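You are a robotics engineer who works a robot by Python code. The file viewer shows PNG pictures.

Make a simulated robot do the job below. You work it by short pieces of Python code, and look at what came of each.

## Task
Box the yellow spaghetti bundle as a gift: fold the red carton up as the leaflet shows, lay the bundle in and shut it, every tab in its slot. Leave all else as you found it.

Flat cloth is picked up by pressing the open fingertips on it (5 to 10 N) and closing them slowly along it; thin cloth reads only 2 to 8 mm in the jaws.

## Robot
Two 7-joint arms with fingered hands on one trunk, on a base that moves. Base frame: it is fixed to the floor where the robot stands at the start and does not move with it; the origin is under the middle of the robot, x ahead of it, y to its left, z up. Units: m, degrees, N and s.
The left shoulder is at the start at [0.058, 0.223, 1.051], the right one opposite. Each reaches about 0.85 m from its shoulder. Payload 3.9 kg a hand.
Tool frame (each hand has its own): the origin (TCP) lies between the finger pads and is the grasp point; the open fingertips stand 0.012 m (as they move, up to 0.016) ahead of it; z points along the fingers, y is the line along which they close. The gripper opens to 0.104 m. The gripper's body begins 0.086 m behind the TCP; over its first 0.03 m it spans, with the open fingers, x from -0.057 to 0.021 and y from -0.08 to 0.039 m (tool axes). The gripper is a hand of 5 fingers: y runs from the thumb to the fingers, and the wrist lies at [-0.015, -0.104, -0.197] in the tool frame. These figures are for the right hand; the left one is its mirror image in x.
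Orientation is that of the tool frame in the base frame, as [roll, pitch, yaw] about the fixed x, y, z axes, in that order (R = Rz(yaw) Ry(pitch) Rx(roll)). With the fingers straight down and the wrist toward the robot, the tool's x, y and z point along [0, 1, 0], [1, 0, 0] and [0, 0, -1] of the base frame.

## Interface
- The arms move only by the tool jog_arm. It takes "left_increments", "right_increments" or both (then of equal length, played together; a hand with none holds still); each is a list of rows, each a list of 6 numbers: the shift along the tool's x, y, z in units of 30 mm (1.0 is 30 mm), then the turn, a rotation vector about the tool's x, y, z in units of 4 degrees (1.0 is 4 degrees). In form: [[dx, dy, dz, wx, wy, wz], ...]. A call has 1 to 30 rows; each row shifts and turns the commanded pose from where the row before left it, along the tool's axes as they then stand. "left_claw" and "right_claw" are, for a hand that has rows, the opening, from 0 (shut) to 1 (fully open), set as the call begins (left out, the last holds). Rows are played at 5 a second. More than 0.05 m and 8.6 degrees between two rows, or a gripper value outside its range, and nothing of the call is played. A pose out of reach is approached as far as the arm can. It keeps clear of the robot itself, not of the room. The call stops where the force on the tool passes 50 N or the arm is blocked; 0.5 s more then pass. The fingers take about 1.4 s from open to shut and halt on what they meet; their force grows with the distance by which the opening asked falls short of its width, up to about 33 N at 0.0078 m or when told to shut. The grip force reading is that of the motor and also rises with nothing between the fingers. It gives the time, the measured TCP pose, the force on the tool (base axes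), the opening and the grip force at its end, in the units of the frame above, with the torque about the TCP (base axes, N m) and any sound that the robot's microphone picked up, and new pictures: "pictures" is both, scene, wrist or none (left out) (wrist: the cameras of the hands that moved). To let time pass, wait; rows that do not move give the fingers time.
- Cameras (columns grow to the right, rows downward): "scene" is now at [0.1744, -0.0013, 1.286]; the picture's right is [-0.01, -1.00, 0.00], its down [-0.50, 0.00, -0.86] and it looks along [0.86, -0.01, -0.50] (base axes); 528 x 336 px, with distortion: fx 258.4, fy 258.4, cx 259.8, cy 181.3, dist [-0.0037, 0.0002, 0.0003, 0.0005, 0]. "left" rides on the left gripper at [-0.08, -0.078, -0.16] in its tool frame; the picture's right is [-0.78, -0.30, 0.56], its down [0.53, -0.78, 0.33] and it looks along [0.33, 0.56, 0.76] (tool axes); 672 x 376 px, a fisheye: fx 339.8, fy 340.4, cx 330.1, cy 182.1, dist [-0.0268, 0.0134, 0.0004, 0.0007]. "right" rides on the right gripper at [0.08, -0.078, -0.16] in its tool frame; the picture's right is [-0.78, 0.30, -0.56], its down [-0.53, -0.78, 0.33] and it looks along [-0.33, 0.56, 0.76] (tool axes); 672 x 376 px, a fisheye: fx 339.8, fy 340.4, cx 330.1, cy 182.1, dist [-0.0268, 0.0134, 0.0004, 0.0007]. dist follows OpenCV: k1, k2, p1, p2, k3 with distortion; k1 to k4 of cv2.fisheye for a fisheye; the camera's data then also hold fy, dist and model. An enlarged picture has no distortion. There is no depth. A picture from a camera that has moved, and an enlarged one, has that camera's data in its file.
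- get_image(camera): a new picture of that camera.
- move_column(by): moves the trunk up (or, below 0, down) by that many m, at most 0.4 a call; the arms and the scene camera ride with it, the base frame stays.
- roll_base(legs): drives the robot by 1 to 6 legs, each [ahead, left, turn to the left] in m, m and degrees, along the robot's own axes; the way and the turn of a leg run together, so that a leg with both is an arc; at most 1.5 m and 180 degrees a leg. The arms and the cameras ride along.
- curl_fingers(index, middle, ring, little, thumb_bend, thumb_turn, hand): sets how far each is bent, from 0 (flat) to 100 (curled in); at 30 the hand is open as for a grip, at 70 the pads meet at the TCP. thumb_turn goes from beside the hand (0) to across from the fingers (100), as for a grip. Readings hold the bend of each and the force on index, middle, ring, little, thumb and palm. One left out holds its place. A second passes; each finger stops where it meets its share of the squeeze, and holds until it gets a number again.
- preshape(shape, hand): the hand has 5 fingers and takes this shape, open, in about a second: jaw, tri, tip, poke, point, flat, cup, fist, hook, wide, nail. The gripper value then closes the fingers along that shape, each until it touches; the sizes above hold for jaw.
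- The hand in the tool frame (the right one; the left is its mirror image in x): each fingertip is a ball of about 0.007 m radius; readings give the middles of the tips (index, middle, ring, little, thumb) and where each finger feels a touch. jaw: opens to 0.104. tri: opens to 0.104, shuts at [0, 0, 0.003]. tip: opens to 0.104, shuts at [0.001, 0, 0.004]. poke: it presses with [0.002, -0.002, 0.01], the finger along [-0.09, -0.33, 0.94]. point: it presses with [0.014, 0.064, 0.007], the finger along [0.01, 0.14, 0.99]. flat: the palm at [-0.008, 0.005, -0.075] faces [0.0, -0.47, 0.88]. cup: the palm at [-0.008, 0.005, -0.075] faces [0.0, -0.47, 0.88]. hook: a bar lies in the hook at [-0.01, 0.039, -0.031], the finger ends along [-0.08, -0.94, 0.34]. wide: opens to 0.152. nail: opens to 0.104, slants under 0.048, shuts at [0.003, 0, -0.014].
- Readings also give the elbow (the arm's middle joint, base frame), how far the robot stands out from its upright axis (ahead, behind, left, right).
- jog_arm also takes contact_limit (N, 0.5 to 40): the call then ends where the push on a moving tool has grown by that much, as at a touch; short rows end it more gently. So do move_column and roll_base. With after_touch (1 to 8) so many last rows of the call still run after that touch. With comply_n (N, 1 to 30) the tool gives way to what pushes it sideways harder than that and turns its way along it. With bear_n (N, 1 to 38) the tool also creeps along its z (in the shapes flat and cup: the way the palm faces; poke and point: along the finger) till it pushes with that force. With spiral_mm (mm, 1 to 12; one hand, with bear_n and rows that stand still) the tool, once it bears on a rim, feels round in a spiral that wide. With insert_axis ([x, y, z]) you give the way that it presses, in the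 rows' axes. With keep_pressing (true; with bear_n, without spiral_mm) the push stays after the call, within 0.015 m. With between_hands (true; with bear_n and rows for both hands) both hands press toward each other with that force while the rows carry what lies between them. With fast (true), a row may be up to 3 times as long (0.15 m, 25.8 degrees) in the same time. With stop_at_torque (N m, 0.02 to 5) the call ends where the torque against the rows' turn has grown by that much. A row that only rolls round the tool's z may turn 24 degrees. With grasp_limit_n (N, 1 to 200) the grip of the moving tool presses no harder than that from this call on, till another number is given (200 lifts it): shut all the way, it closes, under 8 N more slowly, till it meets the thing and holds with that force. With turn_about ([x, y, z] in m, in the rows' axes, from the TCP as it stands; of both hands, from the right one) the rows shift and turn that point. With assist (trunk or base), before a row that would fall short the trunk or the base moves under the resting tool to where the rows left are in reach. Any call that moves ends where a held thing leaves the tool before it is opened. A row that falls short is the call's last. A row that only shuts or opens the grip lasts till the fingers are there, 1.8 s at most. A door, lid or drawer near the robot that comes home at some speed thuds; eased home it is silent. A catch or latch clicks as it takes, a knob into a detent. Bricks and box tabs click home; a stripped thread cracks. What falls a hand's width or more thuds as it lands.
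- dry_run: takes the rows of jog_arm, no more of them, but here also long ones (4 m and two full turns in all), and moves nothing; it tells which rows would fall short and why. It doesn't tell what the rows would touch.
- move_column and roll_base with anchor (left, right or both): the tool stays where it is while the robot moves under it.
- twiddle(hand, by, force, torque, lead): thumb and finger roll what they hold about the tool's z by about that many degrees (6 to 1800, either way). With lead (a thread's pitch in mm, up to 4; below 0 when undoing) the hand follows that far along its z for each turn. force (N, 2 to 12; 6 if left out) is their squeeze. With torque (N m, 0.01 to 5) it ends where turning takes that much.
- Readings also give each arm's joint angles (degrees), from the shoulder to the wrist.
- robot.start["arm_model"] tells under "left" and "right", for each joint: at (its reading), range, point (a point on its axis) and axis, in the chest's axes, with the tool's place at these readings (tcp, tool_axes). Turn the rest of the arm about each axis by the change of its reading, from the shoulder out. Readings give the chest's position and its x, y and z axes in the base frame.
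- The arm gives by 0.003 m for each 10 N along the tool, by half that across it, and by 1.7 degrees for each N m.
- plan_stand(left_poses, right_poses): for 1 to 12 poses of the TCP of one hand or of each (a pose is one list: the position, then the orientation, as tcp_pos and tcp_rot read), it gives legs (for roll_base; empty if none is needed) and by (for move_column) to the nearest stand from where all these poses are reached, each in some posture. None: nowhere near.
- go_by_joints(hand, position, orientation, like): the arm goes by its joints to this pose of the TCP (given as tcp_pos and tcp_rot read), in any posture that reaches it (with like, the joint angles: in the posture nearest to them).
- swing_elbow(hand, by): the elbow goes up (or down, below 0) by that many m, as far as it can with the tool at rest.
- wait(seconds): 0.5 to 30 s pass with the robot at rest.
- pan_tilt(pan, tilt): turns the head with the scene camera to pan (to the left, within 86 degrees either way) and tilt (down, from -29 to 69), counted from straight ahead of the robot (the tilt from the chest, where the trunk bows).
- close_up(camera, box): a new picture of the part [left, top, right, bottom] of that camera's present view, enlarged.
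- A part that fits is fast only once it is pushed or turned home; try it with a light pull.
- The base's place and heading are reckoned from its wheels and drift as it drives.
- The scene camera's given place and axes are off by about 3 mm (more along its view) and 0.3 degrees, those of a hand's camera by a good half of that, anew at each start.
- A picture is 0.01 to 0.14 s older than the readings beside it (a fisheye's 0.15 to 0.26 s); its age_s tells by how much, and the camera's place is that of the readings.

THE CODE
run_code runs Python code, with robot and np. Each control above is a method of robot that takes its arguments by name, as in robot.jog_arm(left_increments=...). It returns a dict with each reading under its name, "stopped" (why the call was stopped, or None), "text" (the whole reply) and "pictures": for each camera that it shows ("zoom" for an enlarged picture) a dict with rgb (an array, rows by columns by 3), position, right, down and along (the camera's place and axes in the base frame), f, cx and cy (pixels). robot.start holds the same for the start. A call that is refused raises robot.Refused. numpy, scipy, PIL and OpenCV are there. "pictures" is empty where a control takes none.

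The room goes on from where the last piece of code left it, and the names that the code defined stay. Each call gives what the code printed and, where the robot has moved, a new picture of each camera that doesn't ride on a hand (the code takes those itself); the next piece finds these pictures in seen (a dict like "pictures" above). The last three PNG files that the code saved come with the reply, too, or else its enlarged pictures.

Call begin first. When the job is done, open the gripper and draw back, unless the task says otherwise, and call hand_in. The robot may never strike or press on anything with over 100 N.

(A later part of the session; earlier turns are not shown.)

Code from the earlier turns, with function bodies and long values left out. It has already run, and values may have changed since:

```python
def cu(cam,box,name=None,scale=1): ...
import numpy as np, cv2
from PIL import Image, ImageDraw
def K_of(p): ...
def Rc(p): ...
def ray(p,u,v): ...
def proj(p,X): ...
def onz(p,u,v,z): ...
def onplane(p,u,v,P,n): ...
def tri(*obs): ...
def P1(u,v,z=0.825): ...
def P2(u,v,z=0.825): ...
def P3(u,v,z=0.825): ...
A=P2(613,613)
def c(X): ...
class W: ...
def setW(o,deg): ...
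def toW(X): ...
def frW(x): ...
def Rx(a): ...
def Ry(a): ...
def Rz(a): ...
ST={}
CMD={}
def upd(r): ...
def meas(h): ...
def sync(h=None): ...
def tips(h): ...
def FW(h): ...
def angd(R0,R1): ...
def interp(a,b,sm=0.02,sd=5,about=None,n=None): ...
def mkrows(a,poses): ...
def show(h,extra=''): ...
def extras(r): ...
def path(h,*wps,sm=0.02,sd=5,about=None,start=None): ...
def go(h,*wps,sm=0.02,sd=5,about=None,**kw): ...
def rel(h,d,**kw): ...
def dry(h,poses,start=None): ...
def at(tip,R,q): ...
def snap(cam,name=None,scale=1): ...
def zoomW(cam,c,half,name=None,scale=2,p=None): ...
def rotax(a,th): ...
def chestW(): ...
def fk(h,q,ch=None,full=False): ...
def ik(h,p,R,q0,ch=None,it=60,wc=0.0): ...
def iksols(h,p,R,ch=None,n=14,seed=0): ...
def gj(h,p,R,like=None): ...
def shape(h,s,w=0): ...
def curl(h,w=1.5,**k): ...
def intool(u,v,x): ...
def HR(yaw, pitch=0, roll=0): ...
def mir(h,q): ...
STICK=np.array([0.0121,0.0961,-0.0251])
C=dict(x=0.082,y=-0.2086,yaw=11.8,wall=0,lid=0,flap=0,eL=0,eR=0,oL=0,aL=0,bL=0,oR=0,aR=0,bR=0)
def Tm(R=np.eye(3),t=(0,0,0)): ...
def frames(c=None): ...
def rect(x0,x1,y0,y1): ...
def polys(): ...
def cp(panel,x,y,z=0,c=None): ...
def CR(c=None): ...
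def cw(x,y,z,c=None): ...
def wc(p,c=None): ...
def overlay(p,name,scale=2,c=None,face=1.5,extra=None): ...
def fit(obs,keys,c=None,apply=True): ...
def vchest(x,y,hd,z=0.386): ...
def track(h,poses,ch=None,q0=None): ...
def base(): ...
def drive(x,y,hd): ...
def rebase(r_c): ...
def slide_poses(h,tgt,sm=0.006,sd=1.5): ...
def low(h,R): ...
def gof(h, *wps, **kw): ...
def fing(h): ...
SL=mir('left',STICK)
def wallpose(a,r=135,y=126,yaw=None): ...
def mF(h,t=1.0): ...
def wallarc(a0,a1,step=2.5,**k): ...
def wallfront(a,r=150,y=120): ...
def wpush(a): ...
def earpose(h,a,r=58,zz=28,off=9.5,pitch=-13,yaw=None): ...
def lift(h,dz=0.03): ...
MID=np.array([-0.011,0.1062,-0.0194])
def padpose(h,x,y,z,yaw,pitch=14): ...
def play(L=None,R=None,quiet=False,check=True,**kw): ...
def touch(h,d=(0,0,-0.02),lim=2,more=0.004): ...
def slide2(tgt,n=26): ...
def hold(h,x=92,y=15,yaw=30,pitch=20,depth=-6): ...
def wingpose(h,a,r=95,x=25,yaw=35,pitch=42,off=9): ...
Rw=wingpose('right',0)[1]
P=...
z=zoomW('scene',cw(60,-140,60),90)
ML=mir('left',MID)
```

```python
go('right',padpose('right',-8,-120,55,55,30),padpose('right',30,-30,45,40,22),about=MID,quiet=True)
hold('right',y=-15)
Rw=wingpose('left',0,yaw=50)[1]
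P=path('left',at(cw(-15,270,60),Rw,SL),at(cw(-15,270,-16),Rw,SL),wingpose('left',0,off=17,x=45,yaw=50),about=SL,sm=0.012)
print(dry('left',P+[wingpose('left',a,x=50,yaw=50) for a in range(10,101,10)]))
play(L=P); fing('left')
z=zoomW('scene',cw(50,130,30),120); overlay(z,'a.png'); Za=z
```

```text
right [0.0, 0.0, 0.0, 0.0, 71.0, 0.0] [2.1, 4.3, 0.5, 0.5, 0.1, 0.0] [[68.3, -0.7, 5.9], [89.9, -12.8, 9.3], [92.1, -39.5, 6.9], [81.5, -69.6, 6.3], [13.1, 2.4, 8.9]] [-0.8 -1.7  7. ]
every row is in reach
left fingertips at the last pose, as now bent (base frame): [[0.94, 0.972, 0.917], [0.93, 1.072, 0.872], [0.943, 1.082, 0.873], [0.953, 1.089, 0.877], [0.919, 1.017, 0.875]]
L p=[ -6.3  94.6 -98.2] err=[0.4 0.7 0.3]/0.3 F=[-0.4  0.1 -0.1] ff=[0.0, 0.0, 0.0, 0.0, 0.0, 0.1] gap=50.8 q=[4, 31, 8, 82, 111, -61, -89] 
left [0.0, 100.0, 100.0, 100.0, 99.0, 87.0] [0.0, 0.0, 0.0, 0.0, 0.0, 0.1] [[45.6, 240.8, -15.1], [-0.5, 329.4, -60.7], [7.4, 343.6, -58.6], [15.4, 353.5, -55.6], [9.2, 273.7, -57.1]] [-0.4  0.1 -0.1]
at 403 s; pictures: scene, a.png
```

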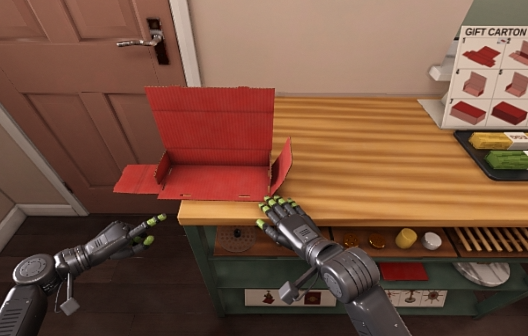

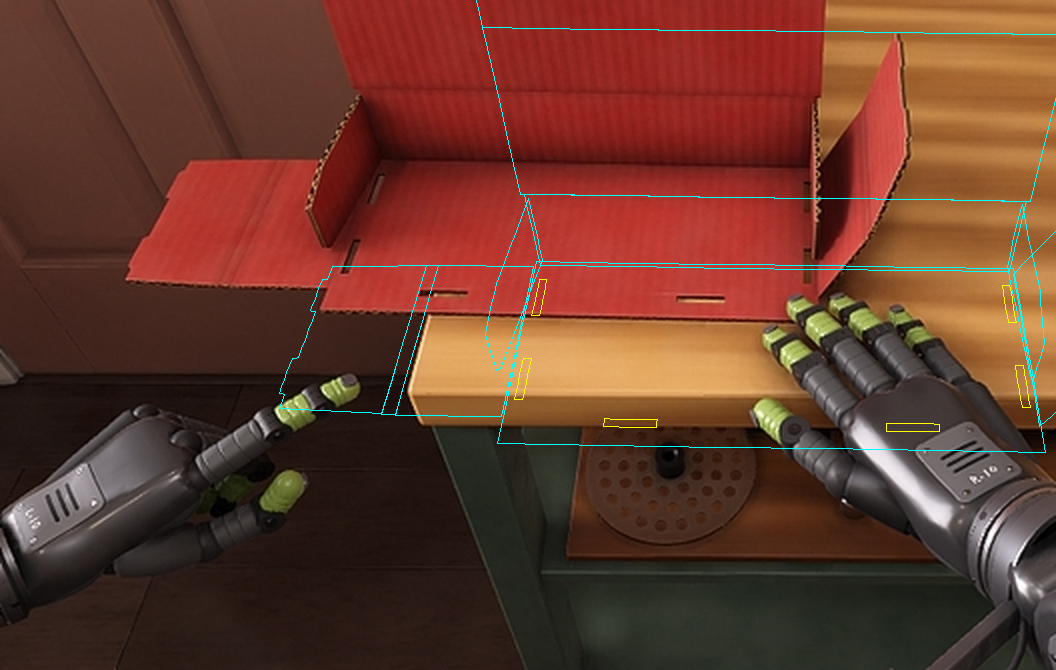

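```python
C.update(x=0.06,y=-0.09)
fit([(Za,2,'base',(0,143.2,1.5),(322,310)),(Za,2,'base',(14,75,1.5),(444,293)),(Za,2,'base',(14,-75,1.5),(700,299)),(Za,2,'bL',(19.7,56,1.5),(127,278)),(Za,2,'bL',(121.2,56,1.5),(191,162)),(Za,2,'base',(99.8,136.8,1.5),(376,188))],['x','y','yaw'])
src5=r'''
from matplotlib.path import Path as MPath
'''
src5=r'''
MCP=np.array([[6,31,-80],[-12,36,-80],[-28,33,-82],[-42,22,-85.]]); FL=np.array([[44,23,19],[47,26,20],[45,24,19],[37,20,18.]])
def fingerpts(i,tip):
    m=MCP[i]; L=FL[i]; d=tip[1:]-m[1:]; r=np.linalg.norm(d)
    ks=np.linspace(0,1.9,80); e=np.stack([L[0]+L[1]*np.cos(ks)+L[2]*np.cos(1.7*ks),L[1]*np.sin(ks)+L[2]*np.sin(1.7*ks)],1); j=np.argmin(abs(np.linalg.norm(e,axis=1)-r)); k=ks[j]
    a=np.arctan2(d[1],d[0])-np.arctan2(e[j,1],e[j,0])
    p1=m[1:]+L[0]*np.array([np.cos(a),np.sin(a)]); p2=p1+L[1]*np.array([np.cos(a+k),np.sin(a+k)])
    return [m,np.r_[m[0]+(tip[0]-m[0])*.5,p1],np.r_[m[0]+(tip[0]-m[0])*.8,p2],tip]
def spheres(h,ft=None):
    ft=np.array(ST[h+'_fingertips'] if ft is None else ft)*1000; ft=ft*[-1,1,1] if h=='left' else ft; S=[]; N=[]
    def cap(a,b,r0,r1,n,nm):
        for s in np.linspace(0,1,n): S.append(np.r_[np.array(a)*(1-s)+np.array(b)*s,r0*(1-s)+r1*s]); N.append(nm)
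    for i,nm in enumerate(['index','middle','ring','little']):
        P=fingerpts(i,ft[i]); cap(P[0],P[1],11,9,5,nm+'1'); cap(P[1],P[2],9,8,4,nm+'2'); cap(P[2],P[3],8,7,3,nm+'tip')
        cap(MCP[i]+[0,-6,0],[-15+(MCP[i][0]+17)*.55,-38,-112],14,20,7,'palm')
    t=ft[4]; tb=np.array([2,-28,-92.]); d=t-tb; n=np.linalg.norm(d); sag=np.sqrt(max(104**2-n**2,0))/2*0.8
    out=np.array([0.4,-1,0.6]); out-=d*(out@d)/n**2; out/=np.linalg.norm(out)
    k1=tb+d*.42+out*sag; k2=tb+d*.79+out*sag*.6
    cap(tb,k1,17,13,5,'thumb1'); cap(k1,k2,10,9,4,'thumb2'); cap(k2,t,9,8,3,'thumbtip')
    cap([-15,-48,-122],[-15,-80,-165],30,33,4,'flange'); cap([-15,-104,-197],[-15,-104,-197],50,50,1,'wrist')
    cap([86,-87,-172],[86,-87,-172],27,27,1,'cam'); cap([15,-70,-155],[86,-87,-172],10,10,6,'bracket')
    S=np.array(S)
    if h=='left': S[:,0]*=-1
    return S,N
def pdist(P,pl):
    pl=np.array(pl,float); a=pl; b=np.roll(pl,-1,0); ab=b-a; q=P[:,None,:2]-a
    t=np.clip((q*ab).sum(2)/(ab*ab).sum(1),0,1); d2=np.linalg.norm(q-t[...,None]*ab,axis=2).min(1)
    cond=((a[:,1]>P[:,None,1])!=(b[:,1]>P[:,None,1]))&(P[:,None,0]<ab[:,0]*(P[:,None,1]-a[:,1])/(ab[:,1]+1e-12)+a[:,0])
    d2[cond.sum(1)%2==1]=0
    return np.hypot(d2,P[:,2])-1.5
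def boxd(P,lo,hi): return np.linalg.norm(np.maximum(np.maximum(lo-P,P-hi),0),axis=1)
def clear(h,poses,c=None,ft=None,lim=12,other=True,pr=True):
    S,N=spheres(h,ft); PL=polys(); best={}
    oth='left' if h=='right' else 'right'; So,No=spheres(oth); po,Ro=meas(oth); Xo=po*1000+So[:,:3]@Ro.T
    for i,(p,R) in enumerate(poses):
        F=frames(c[i] if isinstance(c,list) else c); X=np.array(p)*1000+S[:,:3]@R.T; ds={}
        for k,pl in PL.items():
            Ti=np.linalg.inv(F[k]); ds[k]=pdist(X@Ti[:3,:3].T+Ti[:3,3],pl)-S[:,3]
        ds['table']=boxd(X,np.array([-3,-1250,-38]),np.array([570,3,0]))-S[:,3]
        if other: ds['hand']=(np.linalg.norm(X[:,None]-Xo,axis=2)-So[:,3]).min(1)-S[:,3]
        for k,d in ds.items():
            for j in np.where(d<lim)[0]:
                key=(k,N[j].rstrip('12'))
                if key not in best or d[j]<best[key][0]: best[key]=(d[j],i)
    if pr: print('clear',h,len(poses),[f'{k[0]}/{k[1]}:{v[0]:.0f}@{v[1]}' for k,v in sorted(best.items(),key=lambda kv:kv[1][0])][:14])
    return best
def safe(h,*wps,lim=5,sm=0.015,sd=5,about=None,fine=False,**kw):
    P=path(h,*wps,sm=sm,sd=sd,about=about); fineP=path(h,*wps,sm=0.005,sd=2,about=about)
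    b0=clear(h,[meas(h)],pr=False,lim=lim); b=clear(h,fineP,pr=False,lim=lim)
    bad={k:v for k,v in b.items() if not(k in b0 and v[0]>b0[k][0]-2)}
    if bad: raise RuntimeError('clearance '+str({k:(round(float(v[0])),v[1],len(fineP)) for k,v in bad.items()}))
    r=play(**{h[0].upper():P},**kw)
    if fine: gof(h,CMD[h],quiet=True)
    return r
def drawhand(p,h,name,scale=2):
    im=Image.fromarray(p['rgb']); im=im.resize((int(im.width*scale),int(im.height*scale)),Image.LANCZOS); d=ImageDraw.Draw(im)
    for hh in h:
        S,N=spheres(hh); q,R=meas(hh); X=frW(q+S[:,:3]@R.T/1000); uv=(proj(p,X)+.5)*scale-.5
        for (u,v),x,r in zip(uv,X,S[:,3]):
            rr=r/1000*p['f']*scale/((x-p['position'])@p['along']); d.ellipse([u-rr,v-rr,u+rr,v+rr],outline=(0,255,255))
    im.save(name)
'''
open('coll.py','w').write(src5); exec(src5)
clear('right',[meas('right')]); clear('left',[meas('left')])
z=zoomW('scene',cw(-30,50,30),200); drawhand(z,['left','right'],'b.png'); overlay(Za,'a.png')
```

```text
{'x': 0.0577, 'y': -0.0777, 'yaw': -1.7} res [-1.  -0.6 -0.3  0.2 -0.6 -0.7  0.4  1.5  0.5 -0.4  1.1  0.2]
clear right 1 ['base/middletip:-3@0', 'table/indextip:-1@0', 'table/ringtip:-0@0', 'table/middletip:-0@0', 'table/littletip:3@0', 'table/index:4@0', 'oR/ringtip:5@0', 'table/middle:5@0', 'base/ringtip:5@0', 'base/middle:6@0', 'base/indextip:8@0', 'oR/middletip:9@0', 'table/ring:10@0', 'table/thumbtip:11@0']
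clear left 1 []
at 403 s; pictures: b.png, a.png
```

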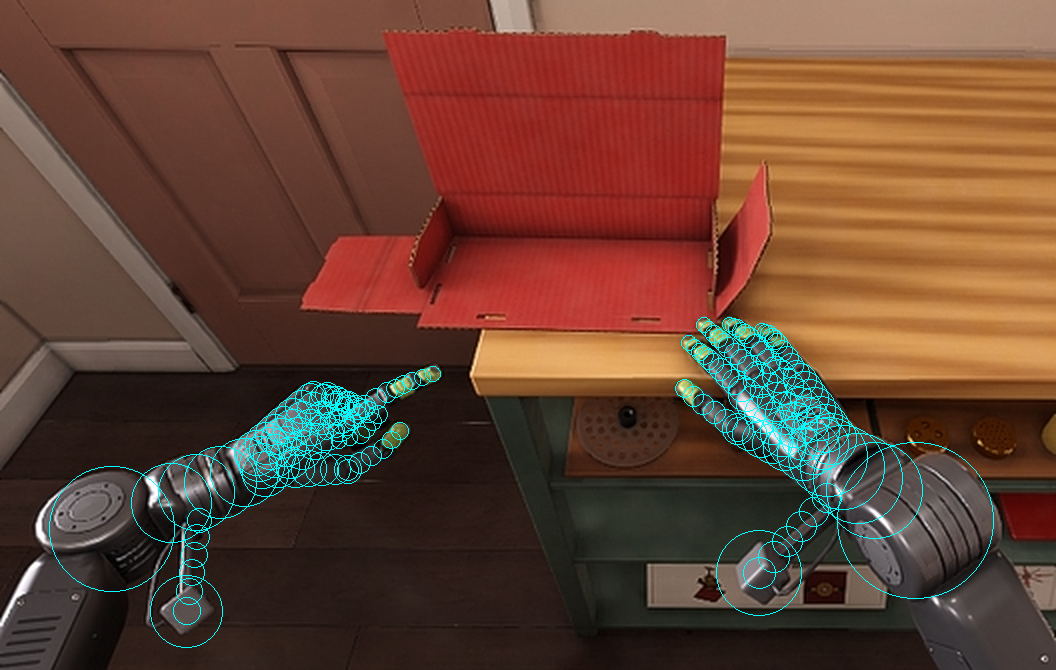

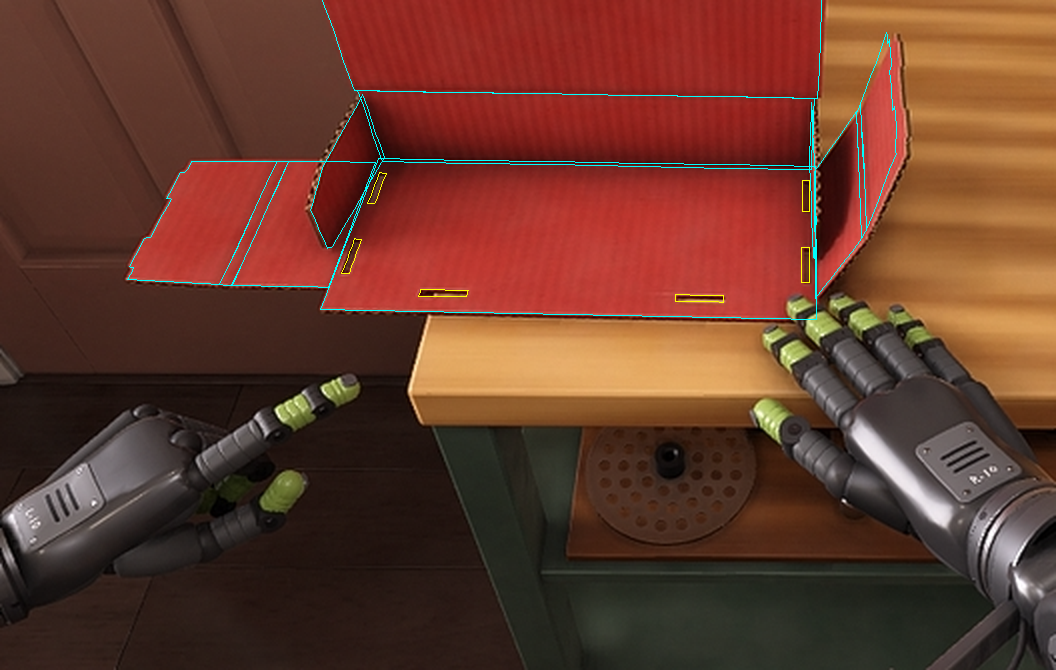

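```python
C.update(oR=64,aR=5,bR=4)
lift('right',0.03)
safe('right',padpose('right',-25,-90,45,30,20),padpose('right',0,-20,45,30,20),padpose('right',88,-20,30,30,20),about=MID,quiet=True)
def hold(h,x=92,y=15,yaw=30,pitch=20,depth=-6):
    g=1 if h=='left' else -1
    def pz(z): return at(cw(x,y,z),HR(C['yaw']-g*yaw,pitch),mir(h,MID))
    safe(h,pz(25),about=mir(h,MID),sm=0.012,quiet=True,fine=True); go(h,pz(depth),sm=0.003,quiet=True); fing(h)
hold('right',y=-20)
tgt=dict(x=0.0,y=-0.165,yaw=C['yaw'])
r=play(R=slide_poses('right',tgt,sm=0.005)); C.update(tgt); fing('right')
z=zoomW('scene',cw(50,60,40),140); overlay(z,'a.png'); Za=z
```

```text
right [0.0, 0.0, 0.0, 0.0, 71.0, 0.0] [2.7, 3.8, 3.4, 0.0, 0.1, 0.0] [[70.1, -7.3, 7.9], [90.6, -21.0, 8.0], [93.8, -44.5, 7.9], [82.1, -76.0, 9.9], [13.9, -3.8, 12.4]] [ 0.5 -0.2 10.9]
R p=[   6.1 -219.   -50.4] err=[ 1.9  3.2 10.2]/2.5 F=[ 4.4  6.3 12.8] ff=[4.3, 6.9, 1.7, 0.0, 0.0, 0.0] gap=0.2 q=[23, 24, -44, 115, 7, -54, 27] 
right [0.0, 0.0, 0.0, 0.0, 71.0, 0.0] [4.3, 6.9, 1.7, 0.0, 0.0, 0.0] [[70.2, -2.3, 8.6], [90.2, -17.3, 7.7], [94.1, -39.7, 8.3], [82.5, -72.6, 12.7], [14.5, -0.3, 14.7]] [ 4.4  6.3 12.8]
at 417 s; pictures: scene, a.png
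```

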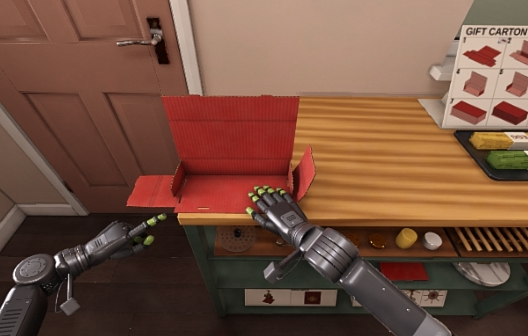

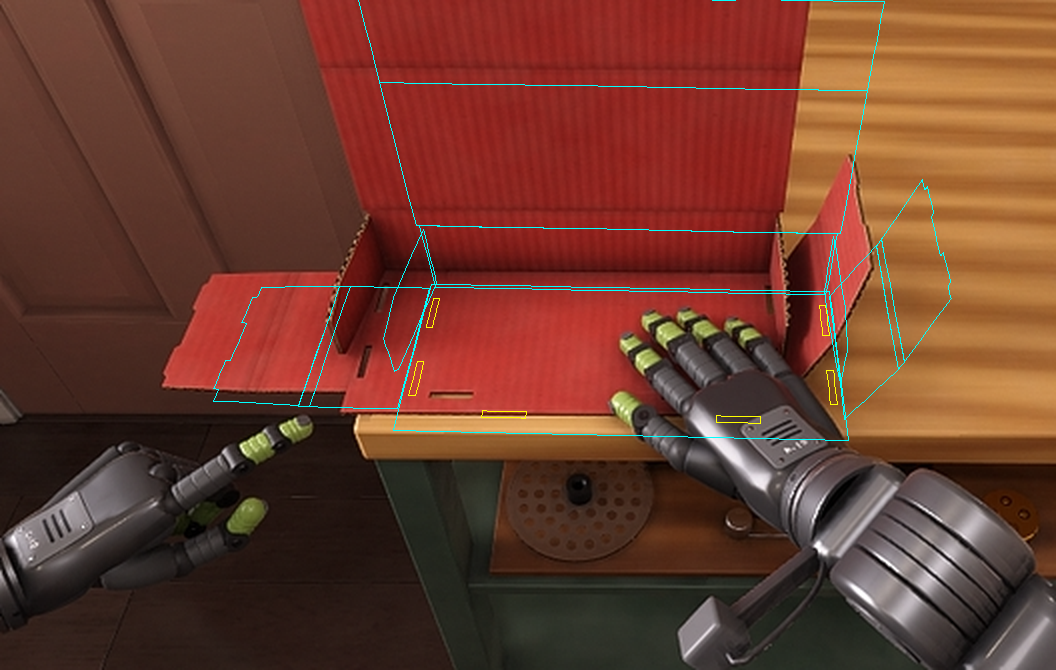

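```python
fit([(Za,2,'base',(0,143.2,1.5),(342,412)),(Za,2,'base',(14,75,1.5),(451,395)),(Za,2,'base',(41.7,136.8,1.5),(364,361)),(Za,2,'bL',(19.7,56,1.5),(163,385)),(Za,2,'bL',(121.2,56,1.5),(212,275)),(Za,2,'lid',(0,-142.7,1.5),(787,212)),(Za,2,'lid',(0,142.7,1.5),(358,208))],['x','y','yaw'])
clear('right',[meas('right')]); fing('right')
rel('right',[0,0,0.022],sm=0.005); sync('right')
safe('right',padpose('right',85,5,25,25,20),about=MID,quiet=True,lim=2)
hold('right',y=0,yaw=25,depth=-3)
tgt=dict(x=C['x']-0.008,y=C['y']-0.028,yaw=C['yaw'])
r=play(R=slide_poses('right',tgt,sm=0.003)); C.update(tgt); fing('right')
z=zoomW('scene',cw(50,60,40),140); overlay(z,'a.png'); Za=z
```

```text
{'x': 0.0177, 'y': -0.1289, 'yaw': -0.5} res [-0.9 -0.7 -0.2 -0.7  1.1 -0.2  0.3  0.9  1.1 -0.2 -6.7  1.   5.4  3.1]
clear right 1 ['base/middletip:-2@0', 'base/ringtip:-2@0', 'base/indextip:-1@0', 'table/middletip:1@0', 'table/ringtip:1@0', 'table/indextip:2@0', 'base/littletip:3@0', 'base/index:4@0', 'base/thumbtip:4@0', 'table/thumb:4@0', 'table/thumbtip:4@0', 'table/littletip:6@0', 'table/index:7@0', 'base/ring:7@0']
right [0.0, 0.0, 0.0, 0.0, 71.0, 0.0] [4.3, 6.9, 1.7, 0.0, 0.0, 0.0] [[52.8, -40.0, 8.6], [72.4, -55.4, 7.7], [75.9, -77.9, 8.3], [63.7, -110.5, 12.7], [-2.8, -36.8, 14.7]] [ 4.4  6.3 12.8]
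R p=[   3.3 -222.9  -37.2] err=[-0.9 -0.7  1.4]/0.4 F=[-0.2  0.5  1.3] ff=[0.0, 1.4, 0.1, 0.1, 0.1, 0.0] gap=96.0 q=[25, 24, -43, 117, 9, -59, 26] 
right [0.0, 0.0, 0.0, 0.0, 71.0, 0.0] [1.9, 2.7, 1.9, 0.1, 0.1, 0.0] [[72.6, 16.4, 8.0], [91.6, -0.7, 8.1], [91.8, -23.5, 8.0], [76.5, -56.1, 10.2], [16.6, 23.0, 13.1]] [-0.2 -0.8  6.3]
R p=[  12.7 -182.1  -49.2] err=[0.4 4.2 8.4]/1.8 F=[1.4 2.9 8. ] ff=[2.2, 4.6, 1.3, 0.0, 0.0, 0.0] gap=96.1 q=[25, 17, -47, 111, -1, -59, 32] 
right [0.0, 0.0, 0.0, 0.0, 71.0, 0.0] [2.2, 4.6, 1.3, 0.0, 0.0, 0.0] [[71.3, 20.3, 8.8], [90.0, 4.5, 8.6], [90.6, -20.7, 9.2], [76.7, -51.0, 13.2], [15.9, 27.4, 15.8]] [1.4 2.9 8. ]
at 427 s; pictures: scene, a.png
```

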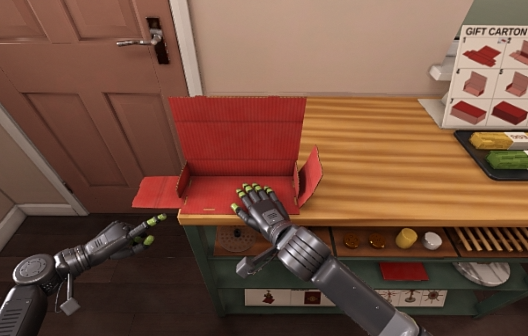

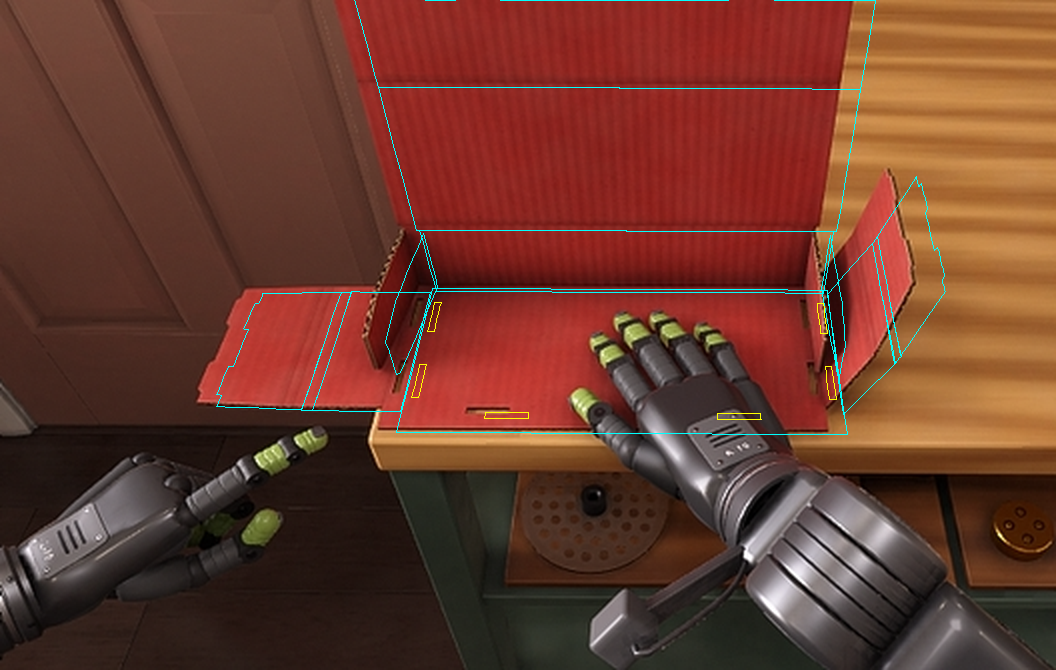

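```python
fit([(Za,2,'base',(0,143.2,1.5),(378,427)),(Za,2,'base',(0,-143.2,1.5),(828,429)),(Za,2,'base',(14,75,1.5),(488,410)),(Za,2,'bL',(19.7,56,1.5),(198,401)),(Za,2,'bL',(121.2,56,1.5),(245,289)),(Za,2,'lid',(0,-142.7,1.5),(821,227)),(Za,2,'lid',(0,142.7,1.5),(397,225))],['x','y','yaw'])
rel('right',[0,0.003,-0.003],sm=0.002)
safe('left',wingpose('left',0,off=18,x=55,yaw=55),about=SL,quiet=True)
A=np.arange(0,91,2); P=[wingpose('left',a,x=55,yaw=55,off=6) for a in A]
clear('left',P,c=[dict(C,oL=a) for a in A])
play(L=path('left',P[0],sm=0.004)+P[1:]); print(mF('left'),ST['left_finger forces']); fing('left'); fing('right')
z=zoomW('scene',cw(60,130,60),90); overlay(z,'a.png',c=dict(C,oL=88)); Za=z
```

```text
{'x': 0.014, 'y': -0.1442, 'yaw': -0.5} res [ 0.2  0.1 -1.4  0.  -0.1 -0.1  1.2  0.6  2.   0.7 -3.7  0.6  2.   0.9]
R p=[  11.3 -181.8  -51.3] err=[-1.   1.5  9.3]/2.4 F=[ 0.3  0.4 11. ] ff=[3.2, 5.1, 2.1, 0.1, 0.0, 0.0] gap=96.1 q=[24, 17, -47, 111, -3, -58, 33] 
Traceback (most recent call last):
  File "code60", line 4, in <module>
    safe('left',wingpose('left',0,off=18,x=55,yaw=55),about=SL,quiet=True)
    ~~~~^^^^^^^^^^^^^^^^^^^^^^^^^^^^^^^^^^^^^^^^^^^^^^^^^^^^^^^^^^^^^^^^^^
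RuntimeError: clearance {('bL', 'index'): (2, 11, 16), ('bL', 'indextip'): (4, 7, 16)}
at 428 s; pictures: scene
```

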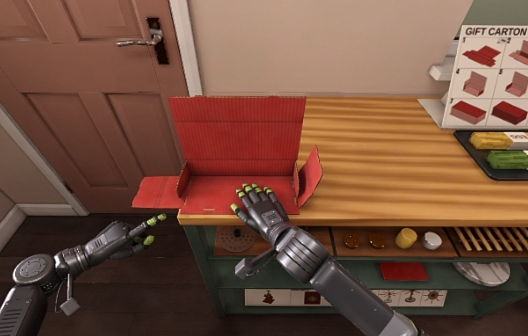

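```python
safe('left',(CMD['left'][0]+[0,0,-0.010],None),wingpose('left',0,off=26,x=55,yaw=55),about=SL,quiet=True)
A=np.arange(0,91,2); P=[wingpose('left',a,x=55,yaw=55,off=6) for a in A]
clear('left',P,c=[dict(C,oL=a) for a in A])
play(L=path('left',P[0],sm=0.004)+P[1:]); print(mF('left'),ST['left_finger forces']); fing('left'); fing('right')
z=zoomW('scene',cw(60,130,60),90); overlay(z,'a.png',c=dict(C,oL=88)); Za=z
```

```text
clear left 46 ['bL/index:-9@0', 'bL/indextip:-8@0']
L p=[50.3 57.3 15.1] err=[1.  0.  1.6]/0.3 F=[-0.1  1.6 -0.3] ff=[0.9, 0.0, 0.1, 0.1, 0.0, 0.1] gap=43.2 q=[17, 37, 0, 90, 107, -59, -69] 
[-0.14  0.61 -0.18] [0.5, 0.0, 0.1, 0.0, 0.0, 0.1]
left [0.0, 100.0, 100.0, 100.0, 99.0, 87.0] [0.5, 0.0, 0.1, 0.0, 0.0, 0.1] [[59.0, 152.5, 108.5], [17.7, 243.2, 52.3], [26.6, 256.7, 54.5], [35.5, 265.9, 57.5], [22.7, 186.9, 55.8]] [-0.   0.9 -0.1]
right [0.0, 0.0, 0.0, 0.0, 71.0, 0.0] [2.7, 7.8, 1.2, 0.0, 0.0, 0.0] [[65.6, 5.8, 8.1], [85.8, -10.2, 7.0], [87.2, -33.5, 8.8], [71.7, -65.1, 12.0], [11.6, 13.9, 14.5]] [ 0.7  0.6 12.9]
at 443 s; pictures: scene, a.png
```

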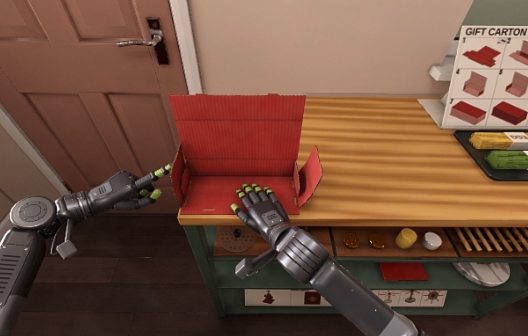

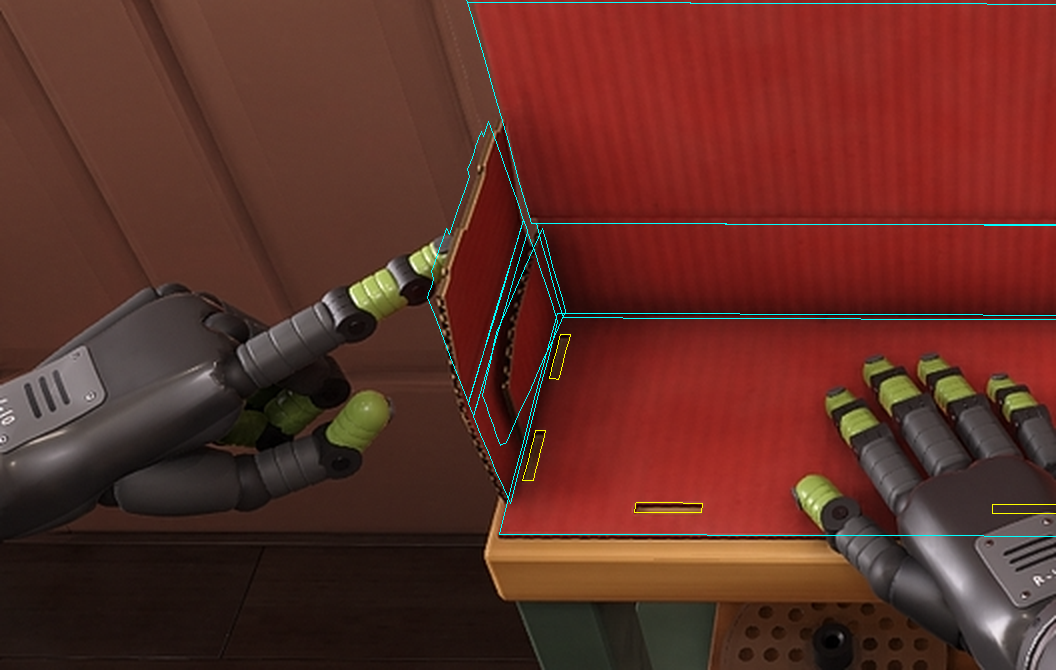

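```python
play(L=[wingpose('left',a,x=55,yaw=55,off=6) for a in (92,94,96)],quiet=True); mF('left',1)
play(L=[wingpose('left',a,x=55,yaw=55,off=8) for a in np.arange(92,48,-4)],quiet=True)
C.update(oL=64,eL=88)
safe('left',at(cw(40,275,110),CMD['left'][1],SL),quiet=True,lim=2)
RJ={'left':HR(C['yaw']-90,0),'right':HR(C['yaw']+90,0)}
safe('left',(cw(58,300,110),RJ['left']),quiet=True)
shape('left','jaw',1)
play(L=[CMD['left']]*2,left_claw=0.42); fing('left'); print(ST['left_fingertips'])
z=zoomW('scene',cw(60,170,60),110); overlay(z,'a.png'); Za=z
```

```text
L p=[ 75.6 155.2 111. ] err=[ 1.1 -0.1  1. ]/0.3 F=[-0.2 -0.1  0.2] ff=[0.0, 0.0, 0.0, 0.0, 0.1, 0.0] gap=44.0 q=[71, 42, -33, 58, 90, -108, -78] 
left [53.0, 53.0, 53.0, 53.0, 54.0, 100.0] [0.0, 0.0, 0.0, 0.0, 0.1, 0.0] [[53.3, 271.4, 106.7], [70.0, 271.0, 106.7], [86.1, 270.8, 110.4], [101.7, 268.8, 122.6], [58.8, 330.0, 107.4]] [-0.2 -0.1  0.2]
[[-0.0057, 0.0285, 0.0043], [0.011, 0.0289, 0.0042], [0.0271, 0.029, 0.0005], [0.0426, 0.031, -0.0118], [-0.0003, -0.0301, 0.0036]]
at 457 s; pictures: scene, a.png
```

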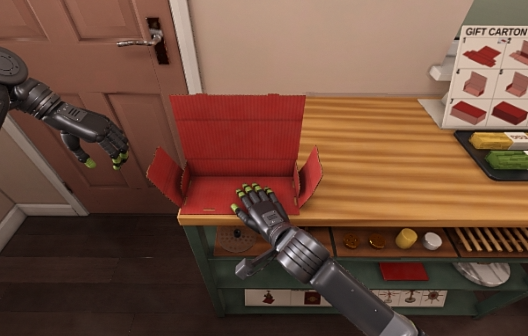

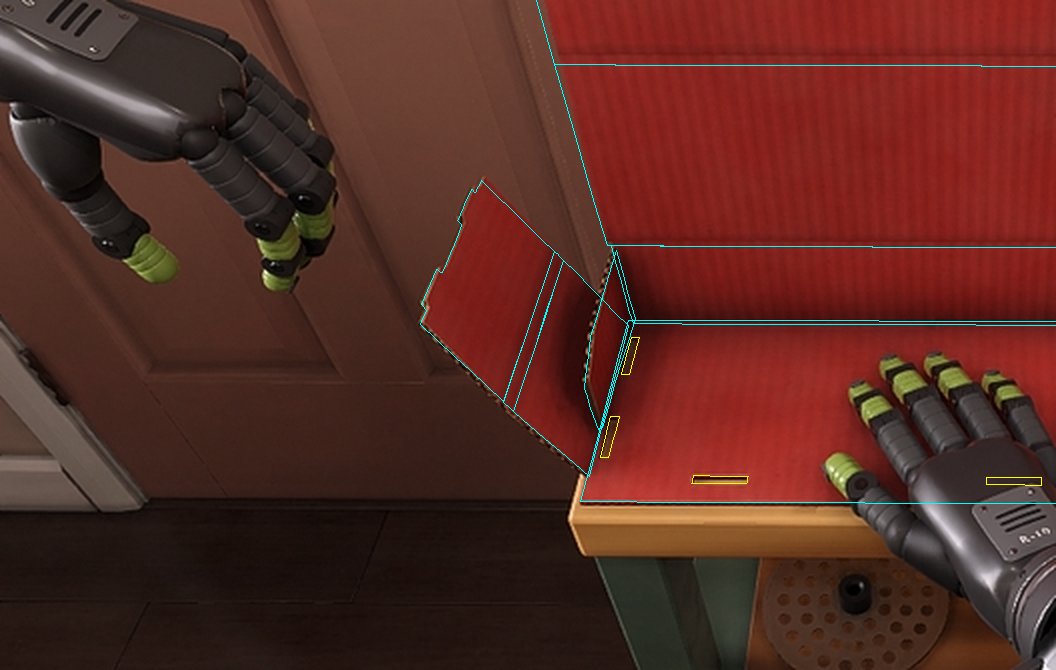

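```python
def rollstate(h,o,phi):
    s='L' if h=='left' else 'R'; return dict(C,**{'o'+s:o,'a'+s:phi/2,'b'+s:phi/2})
def rollpose(h,o,phi,rho=40,off=9,x=70,pitch=0):
    s='L' if h=='left' else 'R'; g=1 if h=='left' else -1
    return at(cp('b'+s,x,rho,-off,rollstate(h,o,phi)),HR(C['yaw']-90*g,pitch),np.array(ST[h+'_fingertips'][1]))
safe('left',rollpose('left',64,0,off=32,rho=44),quiet=True)
st=[(o,0) for o in np.arange(64,91,3)]+[(91,f) for f in np.arange(0,91,4.5)]
P=[rollpose('left',*s_) for s_ in st]
clear('left',P,c=[rollstate('left',*s_) for s_ in st])
play(L=path('left',P[0],sm=0.005)+P[1:20]); print(mF('left'),ST['left_finger forces'])
z=zoomW('scene',cw(60,120,60),80); overlay(z,'a.png',c=rollstate('left',*st[19]))
play(L=P[20:]); print(mF('left'),ST['left_finger forces']); fing('left')
z=zoomW('scene',cw(60,120,60),80); overlay(z,'b.png',c=rollstate('left',*st[-1])); Za=z
Wl=zoomW('left',cw(50,130,40),130,'c.png',1.3)
```

```text
Traceback (most recent call last):
  File "code63", line 7, in <module>
    safe('left',rollpose('left',64,0,off=32,rho=44),quiet=True)
    ~~~~^^^^^^^^^^^^^^^^^^^^^^^^^^^^^^^^^^^^^^^^^^^^^^^^^^^^^^^
RuntimeError: clearance {('bL', 'middle'): (-2, 10, 11), ('bL', 'ring'): (0, 10, 11), ('bL', 'middletip'): (4, 10, 11), ('bL', 'ringtip'): (4, 10, 11)}
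at 457 s; pictures: none, as the robot has not moved
```

```python
def rollplan(h,o0=64):
    st=[(o,0) for o in np.arange(o0,91,3)]+[(91,f) for f in np.arange(0,91,4.5)]
    P=[rollpose(h,o,f,pitch=np.interp(o+f,[64,91,181],[35,25,8])) for o,f in st]
    return st,P
st,P=rollplan('left')
clear('left',P,c=[rollstate('left',*s_) for s_ in st])
p0=rollpose('left',64,0,off=30,pitch=35)
print(dry('left',path('left',p0)+P))
clear('left',path('left',p0))
```

```text
clear left 30 ['bL/middle:-8@2', 'bL/middletip:-8@2', 'bL/ring:-7@0', 'bL/ringtip:-7@0', 'bL/index:-3@0', 'bL/indextip:-3@0', 'bL/littletip:1@0', 'aL/thumbtip:5@29', 'oL/thumbtip:5@29', 'bL/little:8@0', 'bL/thumbtip:9@29', 'eL/thumbtip:10@29', 'lid/palm:10@22', 'flap/palm:10@22']
every row is in reach
left fingertips at the last pose, as now bent (base frame): [[0.987, 0.967, 0.893], [1.003, 0.961, 0.893], [1.018, 0.955, 0.897], [1.033, 0.949, 0.909], [1.014, 1.019, 0.885]]
clear left 7 ['bL/middle:9@6', 'bL/middletip:9@6']
at 457 s; pictures: scene
```

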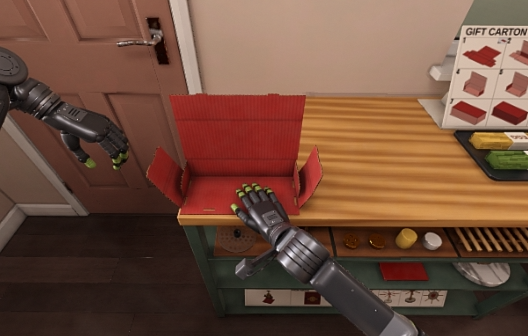

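```python
def rollplan(h,o0=64):
    st=[(o,0) for o in np.arange(o0,91,3)]+[(91,f) for f in np.arange(0,91,4.5)]
    P=[rollpose(h,o,f,x=67,off=np.interp(f,[0,60],[12,9]),pitch=np.interp(o+f,[64,91,181],[35,25,8])) for o,f in st]
    return st,P
st,P=rollplan('left')
go('left',p0,quiet=True)
play(L=path('left',P[0],sm=0.005)+P[1:20]); print(mF('left'),ST['left_finger forces'])
z=zoomW('scene',cw(60,120,60),80); overlay(z,'a.png',c=rollstate('left',*st[19]))
play(L=P[20:]); print(mF('left'),ST['left_finger forces']); fing('left')
z=zoomW('scene',cw(60,120,60),80); overlay(z,'b.png',c=rollstate('left',*st[-1])); Za=z
Wl=zoomW('left',cw(50,130,40),130,'c.png',1.3)
```

```text
L p=[71.9  2.7 96. ] err=[0.7 0.4 0.1]/0.3 F=[0.2 1.6 1.6] ff=[1.9, 0.4, 0.1, 0.0, 0.0, 0.0] gap=44.0 q=[60, 34, -28, 71, 99, -95, -65] 
[0.07 1.28 1.88] [1.8, 0.0, 0.0, 0.0, 0.0, 0.0]
L p=[ 71.1 -17.3  73.4] err=[0.1 0.6 1.3]/0.3 F=[0.7 0.4 3.2] ff=[0.3, 1.7, 0.0, 0.0, 0.0, 0.0] gap=44.1 q=[61, 32, -33, 74, 91, -93, -61] 
[0.38 0.37 1.89] [0.1, 1.7, 0.0, 0.1, 0.0, 0.0]
left [54.0, 53.0, 53.0, 53.0, 53.0, 100.0] [0.1, 1.7, 0.0, 0.1, 0.0, 0.0] [[51.5, 98.6, 72.9], [67.8, 97.7, 72.6], [84.0, 98.3, 76.2], [99.5, 98.1, 88.7], [56.4, 156.2, 64.8]] [-0.5  1.5  1.4]
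at 469 s; pictures: scene, a.png, b.png, c.png
```

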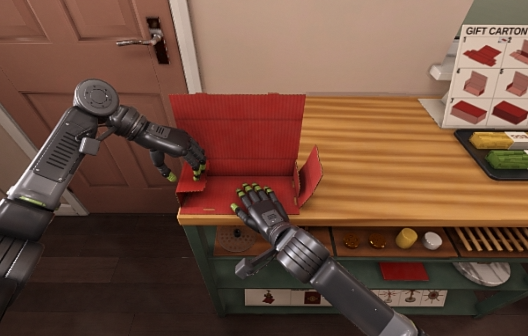

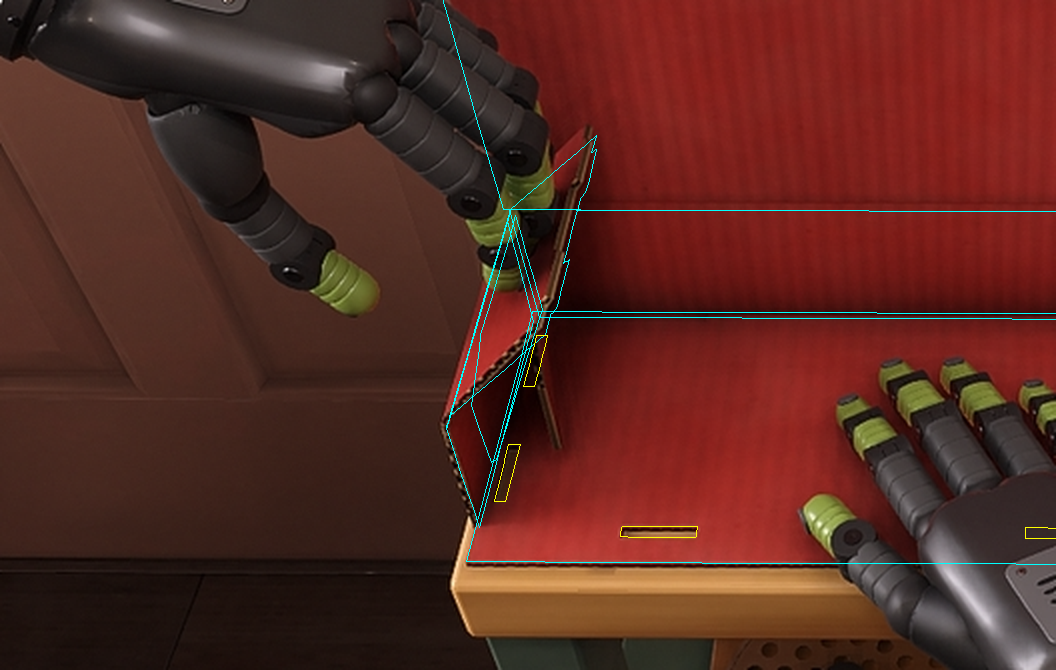

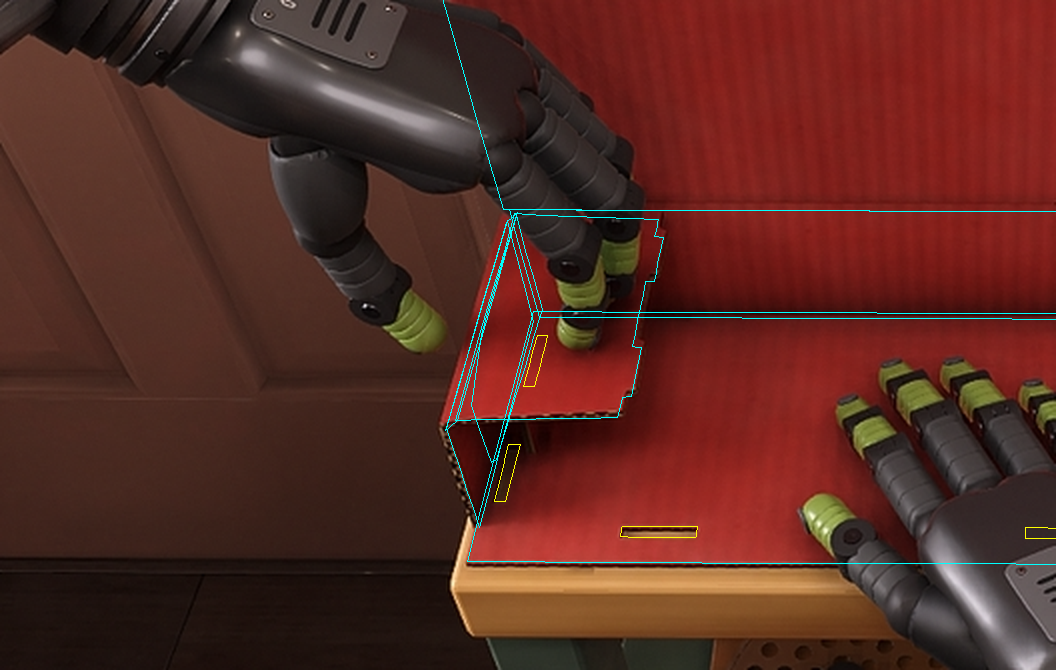

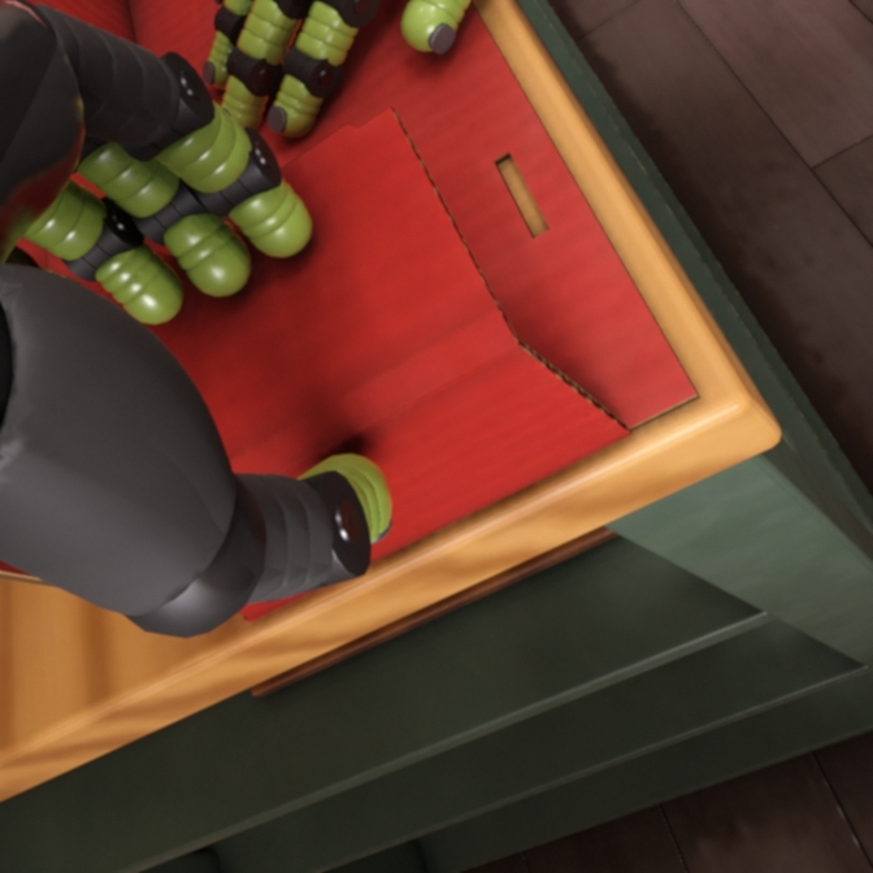

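```python
def jawpose(h,y,z,pitch=0,x=67):
    g=1 if h=='left' else -1
    return at(cw(x,g*y,z),HR(C['yaw']-90*g,pitch),np.array(ST[h+'_fingertips'][1]))
for (y,zz,pt) in ((97,60,8),(97,50,5),(97,40,2)):
    go('left',jawpose('left',y,zz,pt),sm=0.003,quiet=True); print(zz,mF('left'),ST['left_finger forces'])
fing('left')
z=zoomW('scene',cw(50,120,40),55); overlay(z,'a.png',c=rollstate('left',90,128)); Za=z
```

```text
60 [ 0.63 -0.2   1.35] [0.0, 1.5, 0.1, 0.0, 0.0, 0.0]
50 [ 0.2  -0.22  1.05] [0.0, 1.0, 0.0, 0.0, 0.1, 0.1]
40 [-0.39 -0.87  1.54] [0.1, 1.3, 0.1, 0.1, 0.0, 0.0]
left [53.0, 53.0, 53.0, 53.0, 53.0, 100.0] [0.1, 1.3, 0.1, 0.1, 0.0, 0.0] [[51.0, 97.9, 40.5], [67.5, 97.4, 41.0], [83.7, 97.8, 44.2], [99.2, 96.2, 56.6], [56.5, 156.8, 38.8]] [-1.   0.4  1.6]
at 475 s; pictures: scene, a.png
```

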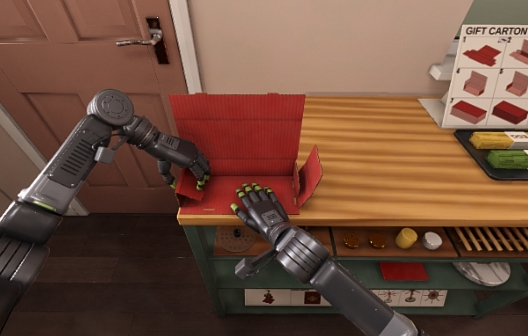

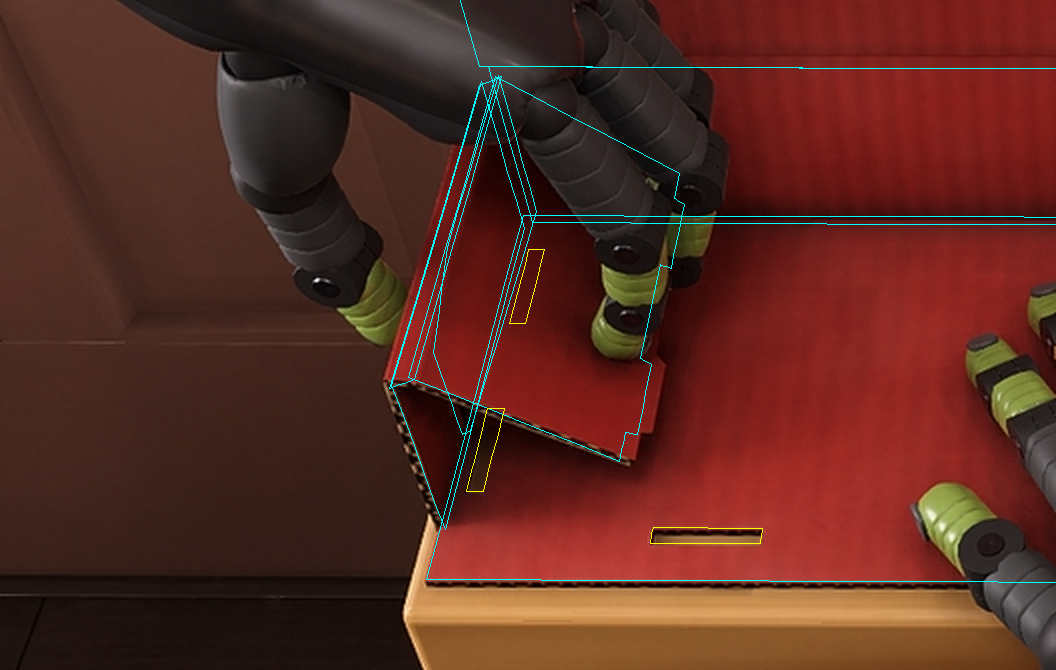

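```python
def pinchstep(h,claw,zz,ty=154,x=56,**kw):
    g=1 if h=='left' else -1; cc=claw*104+14.5
    R=HR(C['yaw']-90*g,0); p=cw(x,g*(ty-0.8-cc/2),zz+4)
    go(h,(p,R),sm=0.003,quiet=True)
    r=play(**{h[0].upper():[CMD[h]]*2,h+'_claw':claw},quiet=True,**kw)
    print(claw,mF(h),'grip',ST[h+'_gripper_force'],'gap',ST[h+'_finger_gap']); fing(h)
pinchstep('left',0.33,31,grasp_limit_n=15)
pinchstep('left',0.24,25)
z=zoomW('scene',cw(50,120,35),50); overlay(z,'a.png',c=rollstate('left',90,158)); Za=z
pinchstep('left',0.17,22)
z=zoomW('scene',cw(50,120,35),50,'b.png'); Zb=z
```

```text
0.33 [-0.05  0.67  1.15] grip 0.5 gap 0.0324
left [58.0, 58.0, 60.0, 61.0, 58.0, 100.0] [1.0, 0.2, 0.4, 0.0, 0.9, 0.0] [[50.7, 104.3, 32.7], [67.4, 103.3, 33.7], [83.9, 106.6, 36.6], [99.6, 107.5, 48.7], [56.8, 151.0, 33.5]] [-0.1  0.4  1. ]
L p=[ 72.8 -13.7  31.6] err=[0. 0. 0.]/0.0 F=[-1.  -0.8  1.6] ff=[0.7, 0.9, 0.0, 0.0, 0.0, 0.0] gap=34.5 q=[60, 31, -38, 74, 85, -92, -62] stopped in row 3 (left hand): the held thing left the tool; the commanded pose is now the measured one
0.24 [-0.23  0.07  0.46] grip 0.9 gap 0.0243
left [61.0, 61.0, 62.0, 65.0, 61.0, 100.0] [0.5, 1.1, 0.1, 0.0, 0.4, 0.0] [[52.3, 111.1, 28.4], [70.6, 111.1, 27.8], [85.6, 112.5, 31.7], [101.8, 114.8, 44.4], [58.4, 150.3, 28.6]] [-0.9 -1.1  1.5]
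L p=[ 71.  -10.4  28.1] err=[0. 0. 0.]/0.0 F=[ 0.2 -0.9  1. ] ff=[1.0, 0.8, 0.0, 0.0, 0.0, 0.1] gap=25.3 q=[60, 32, -37, 74, 85, -92, -62] stopped in row 3 (left hand): the held thing left the tool; the commanded pose is now the measured one
0.17 [-0.04  0.1   0.32] grip 8.6 gap 0.0195
left [63.0, 63.0, 64.0, 67.0, 63.0, 100.0] [4.3, 1.4, 1.4, 0.1, 7.6, 0.0] [[49.4, 118.6, 25.7], [65.8, 118.1, 26.6], [84.3, 119.9, 29.8], [98.6, 122.0, 42.1], [55.6, 152.5, 26.6]] [ 0.2 -0.2 -0.5]
at 486 s; pictures: scene, a.png, b.png
```

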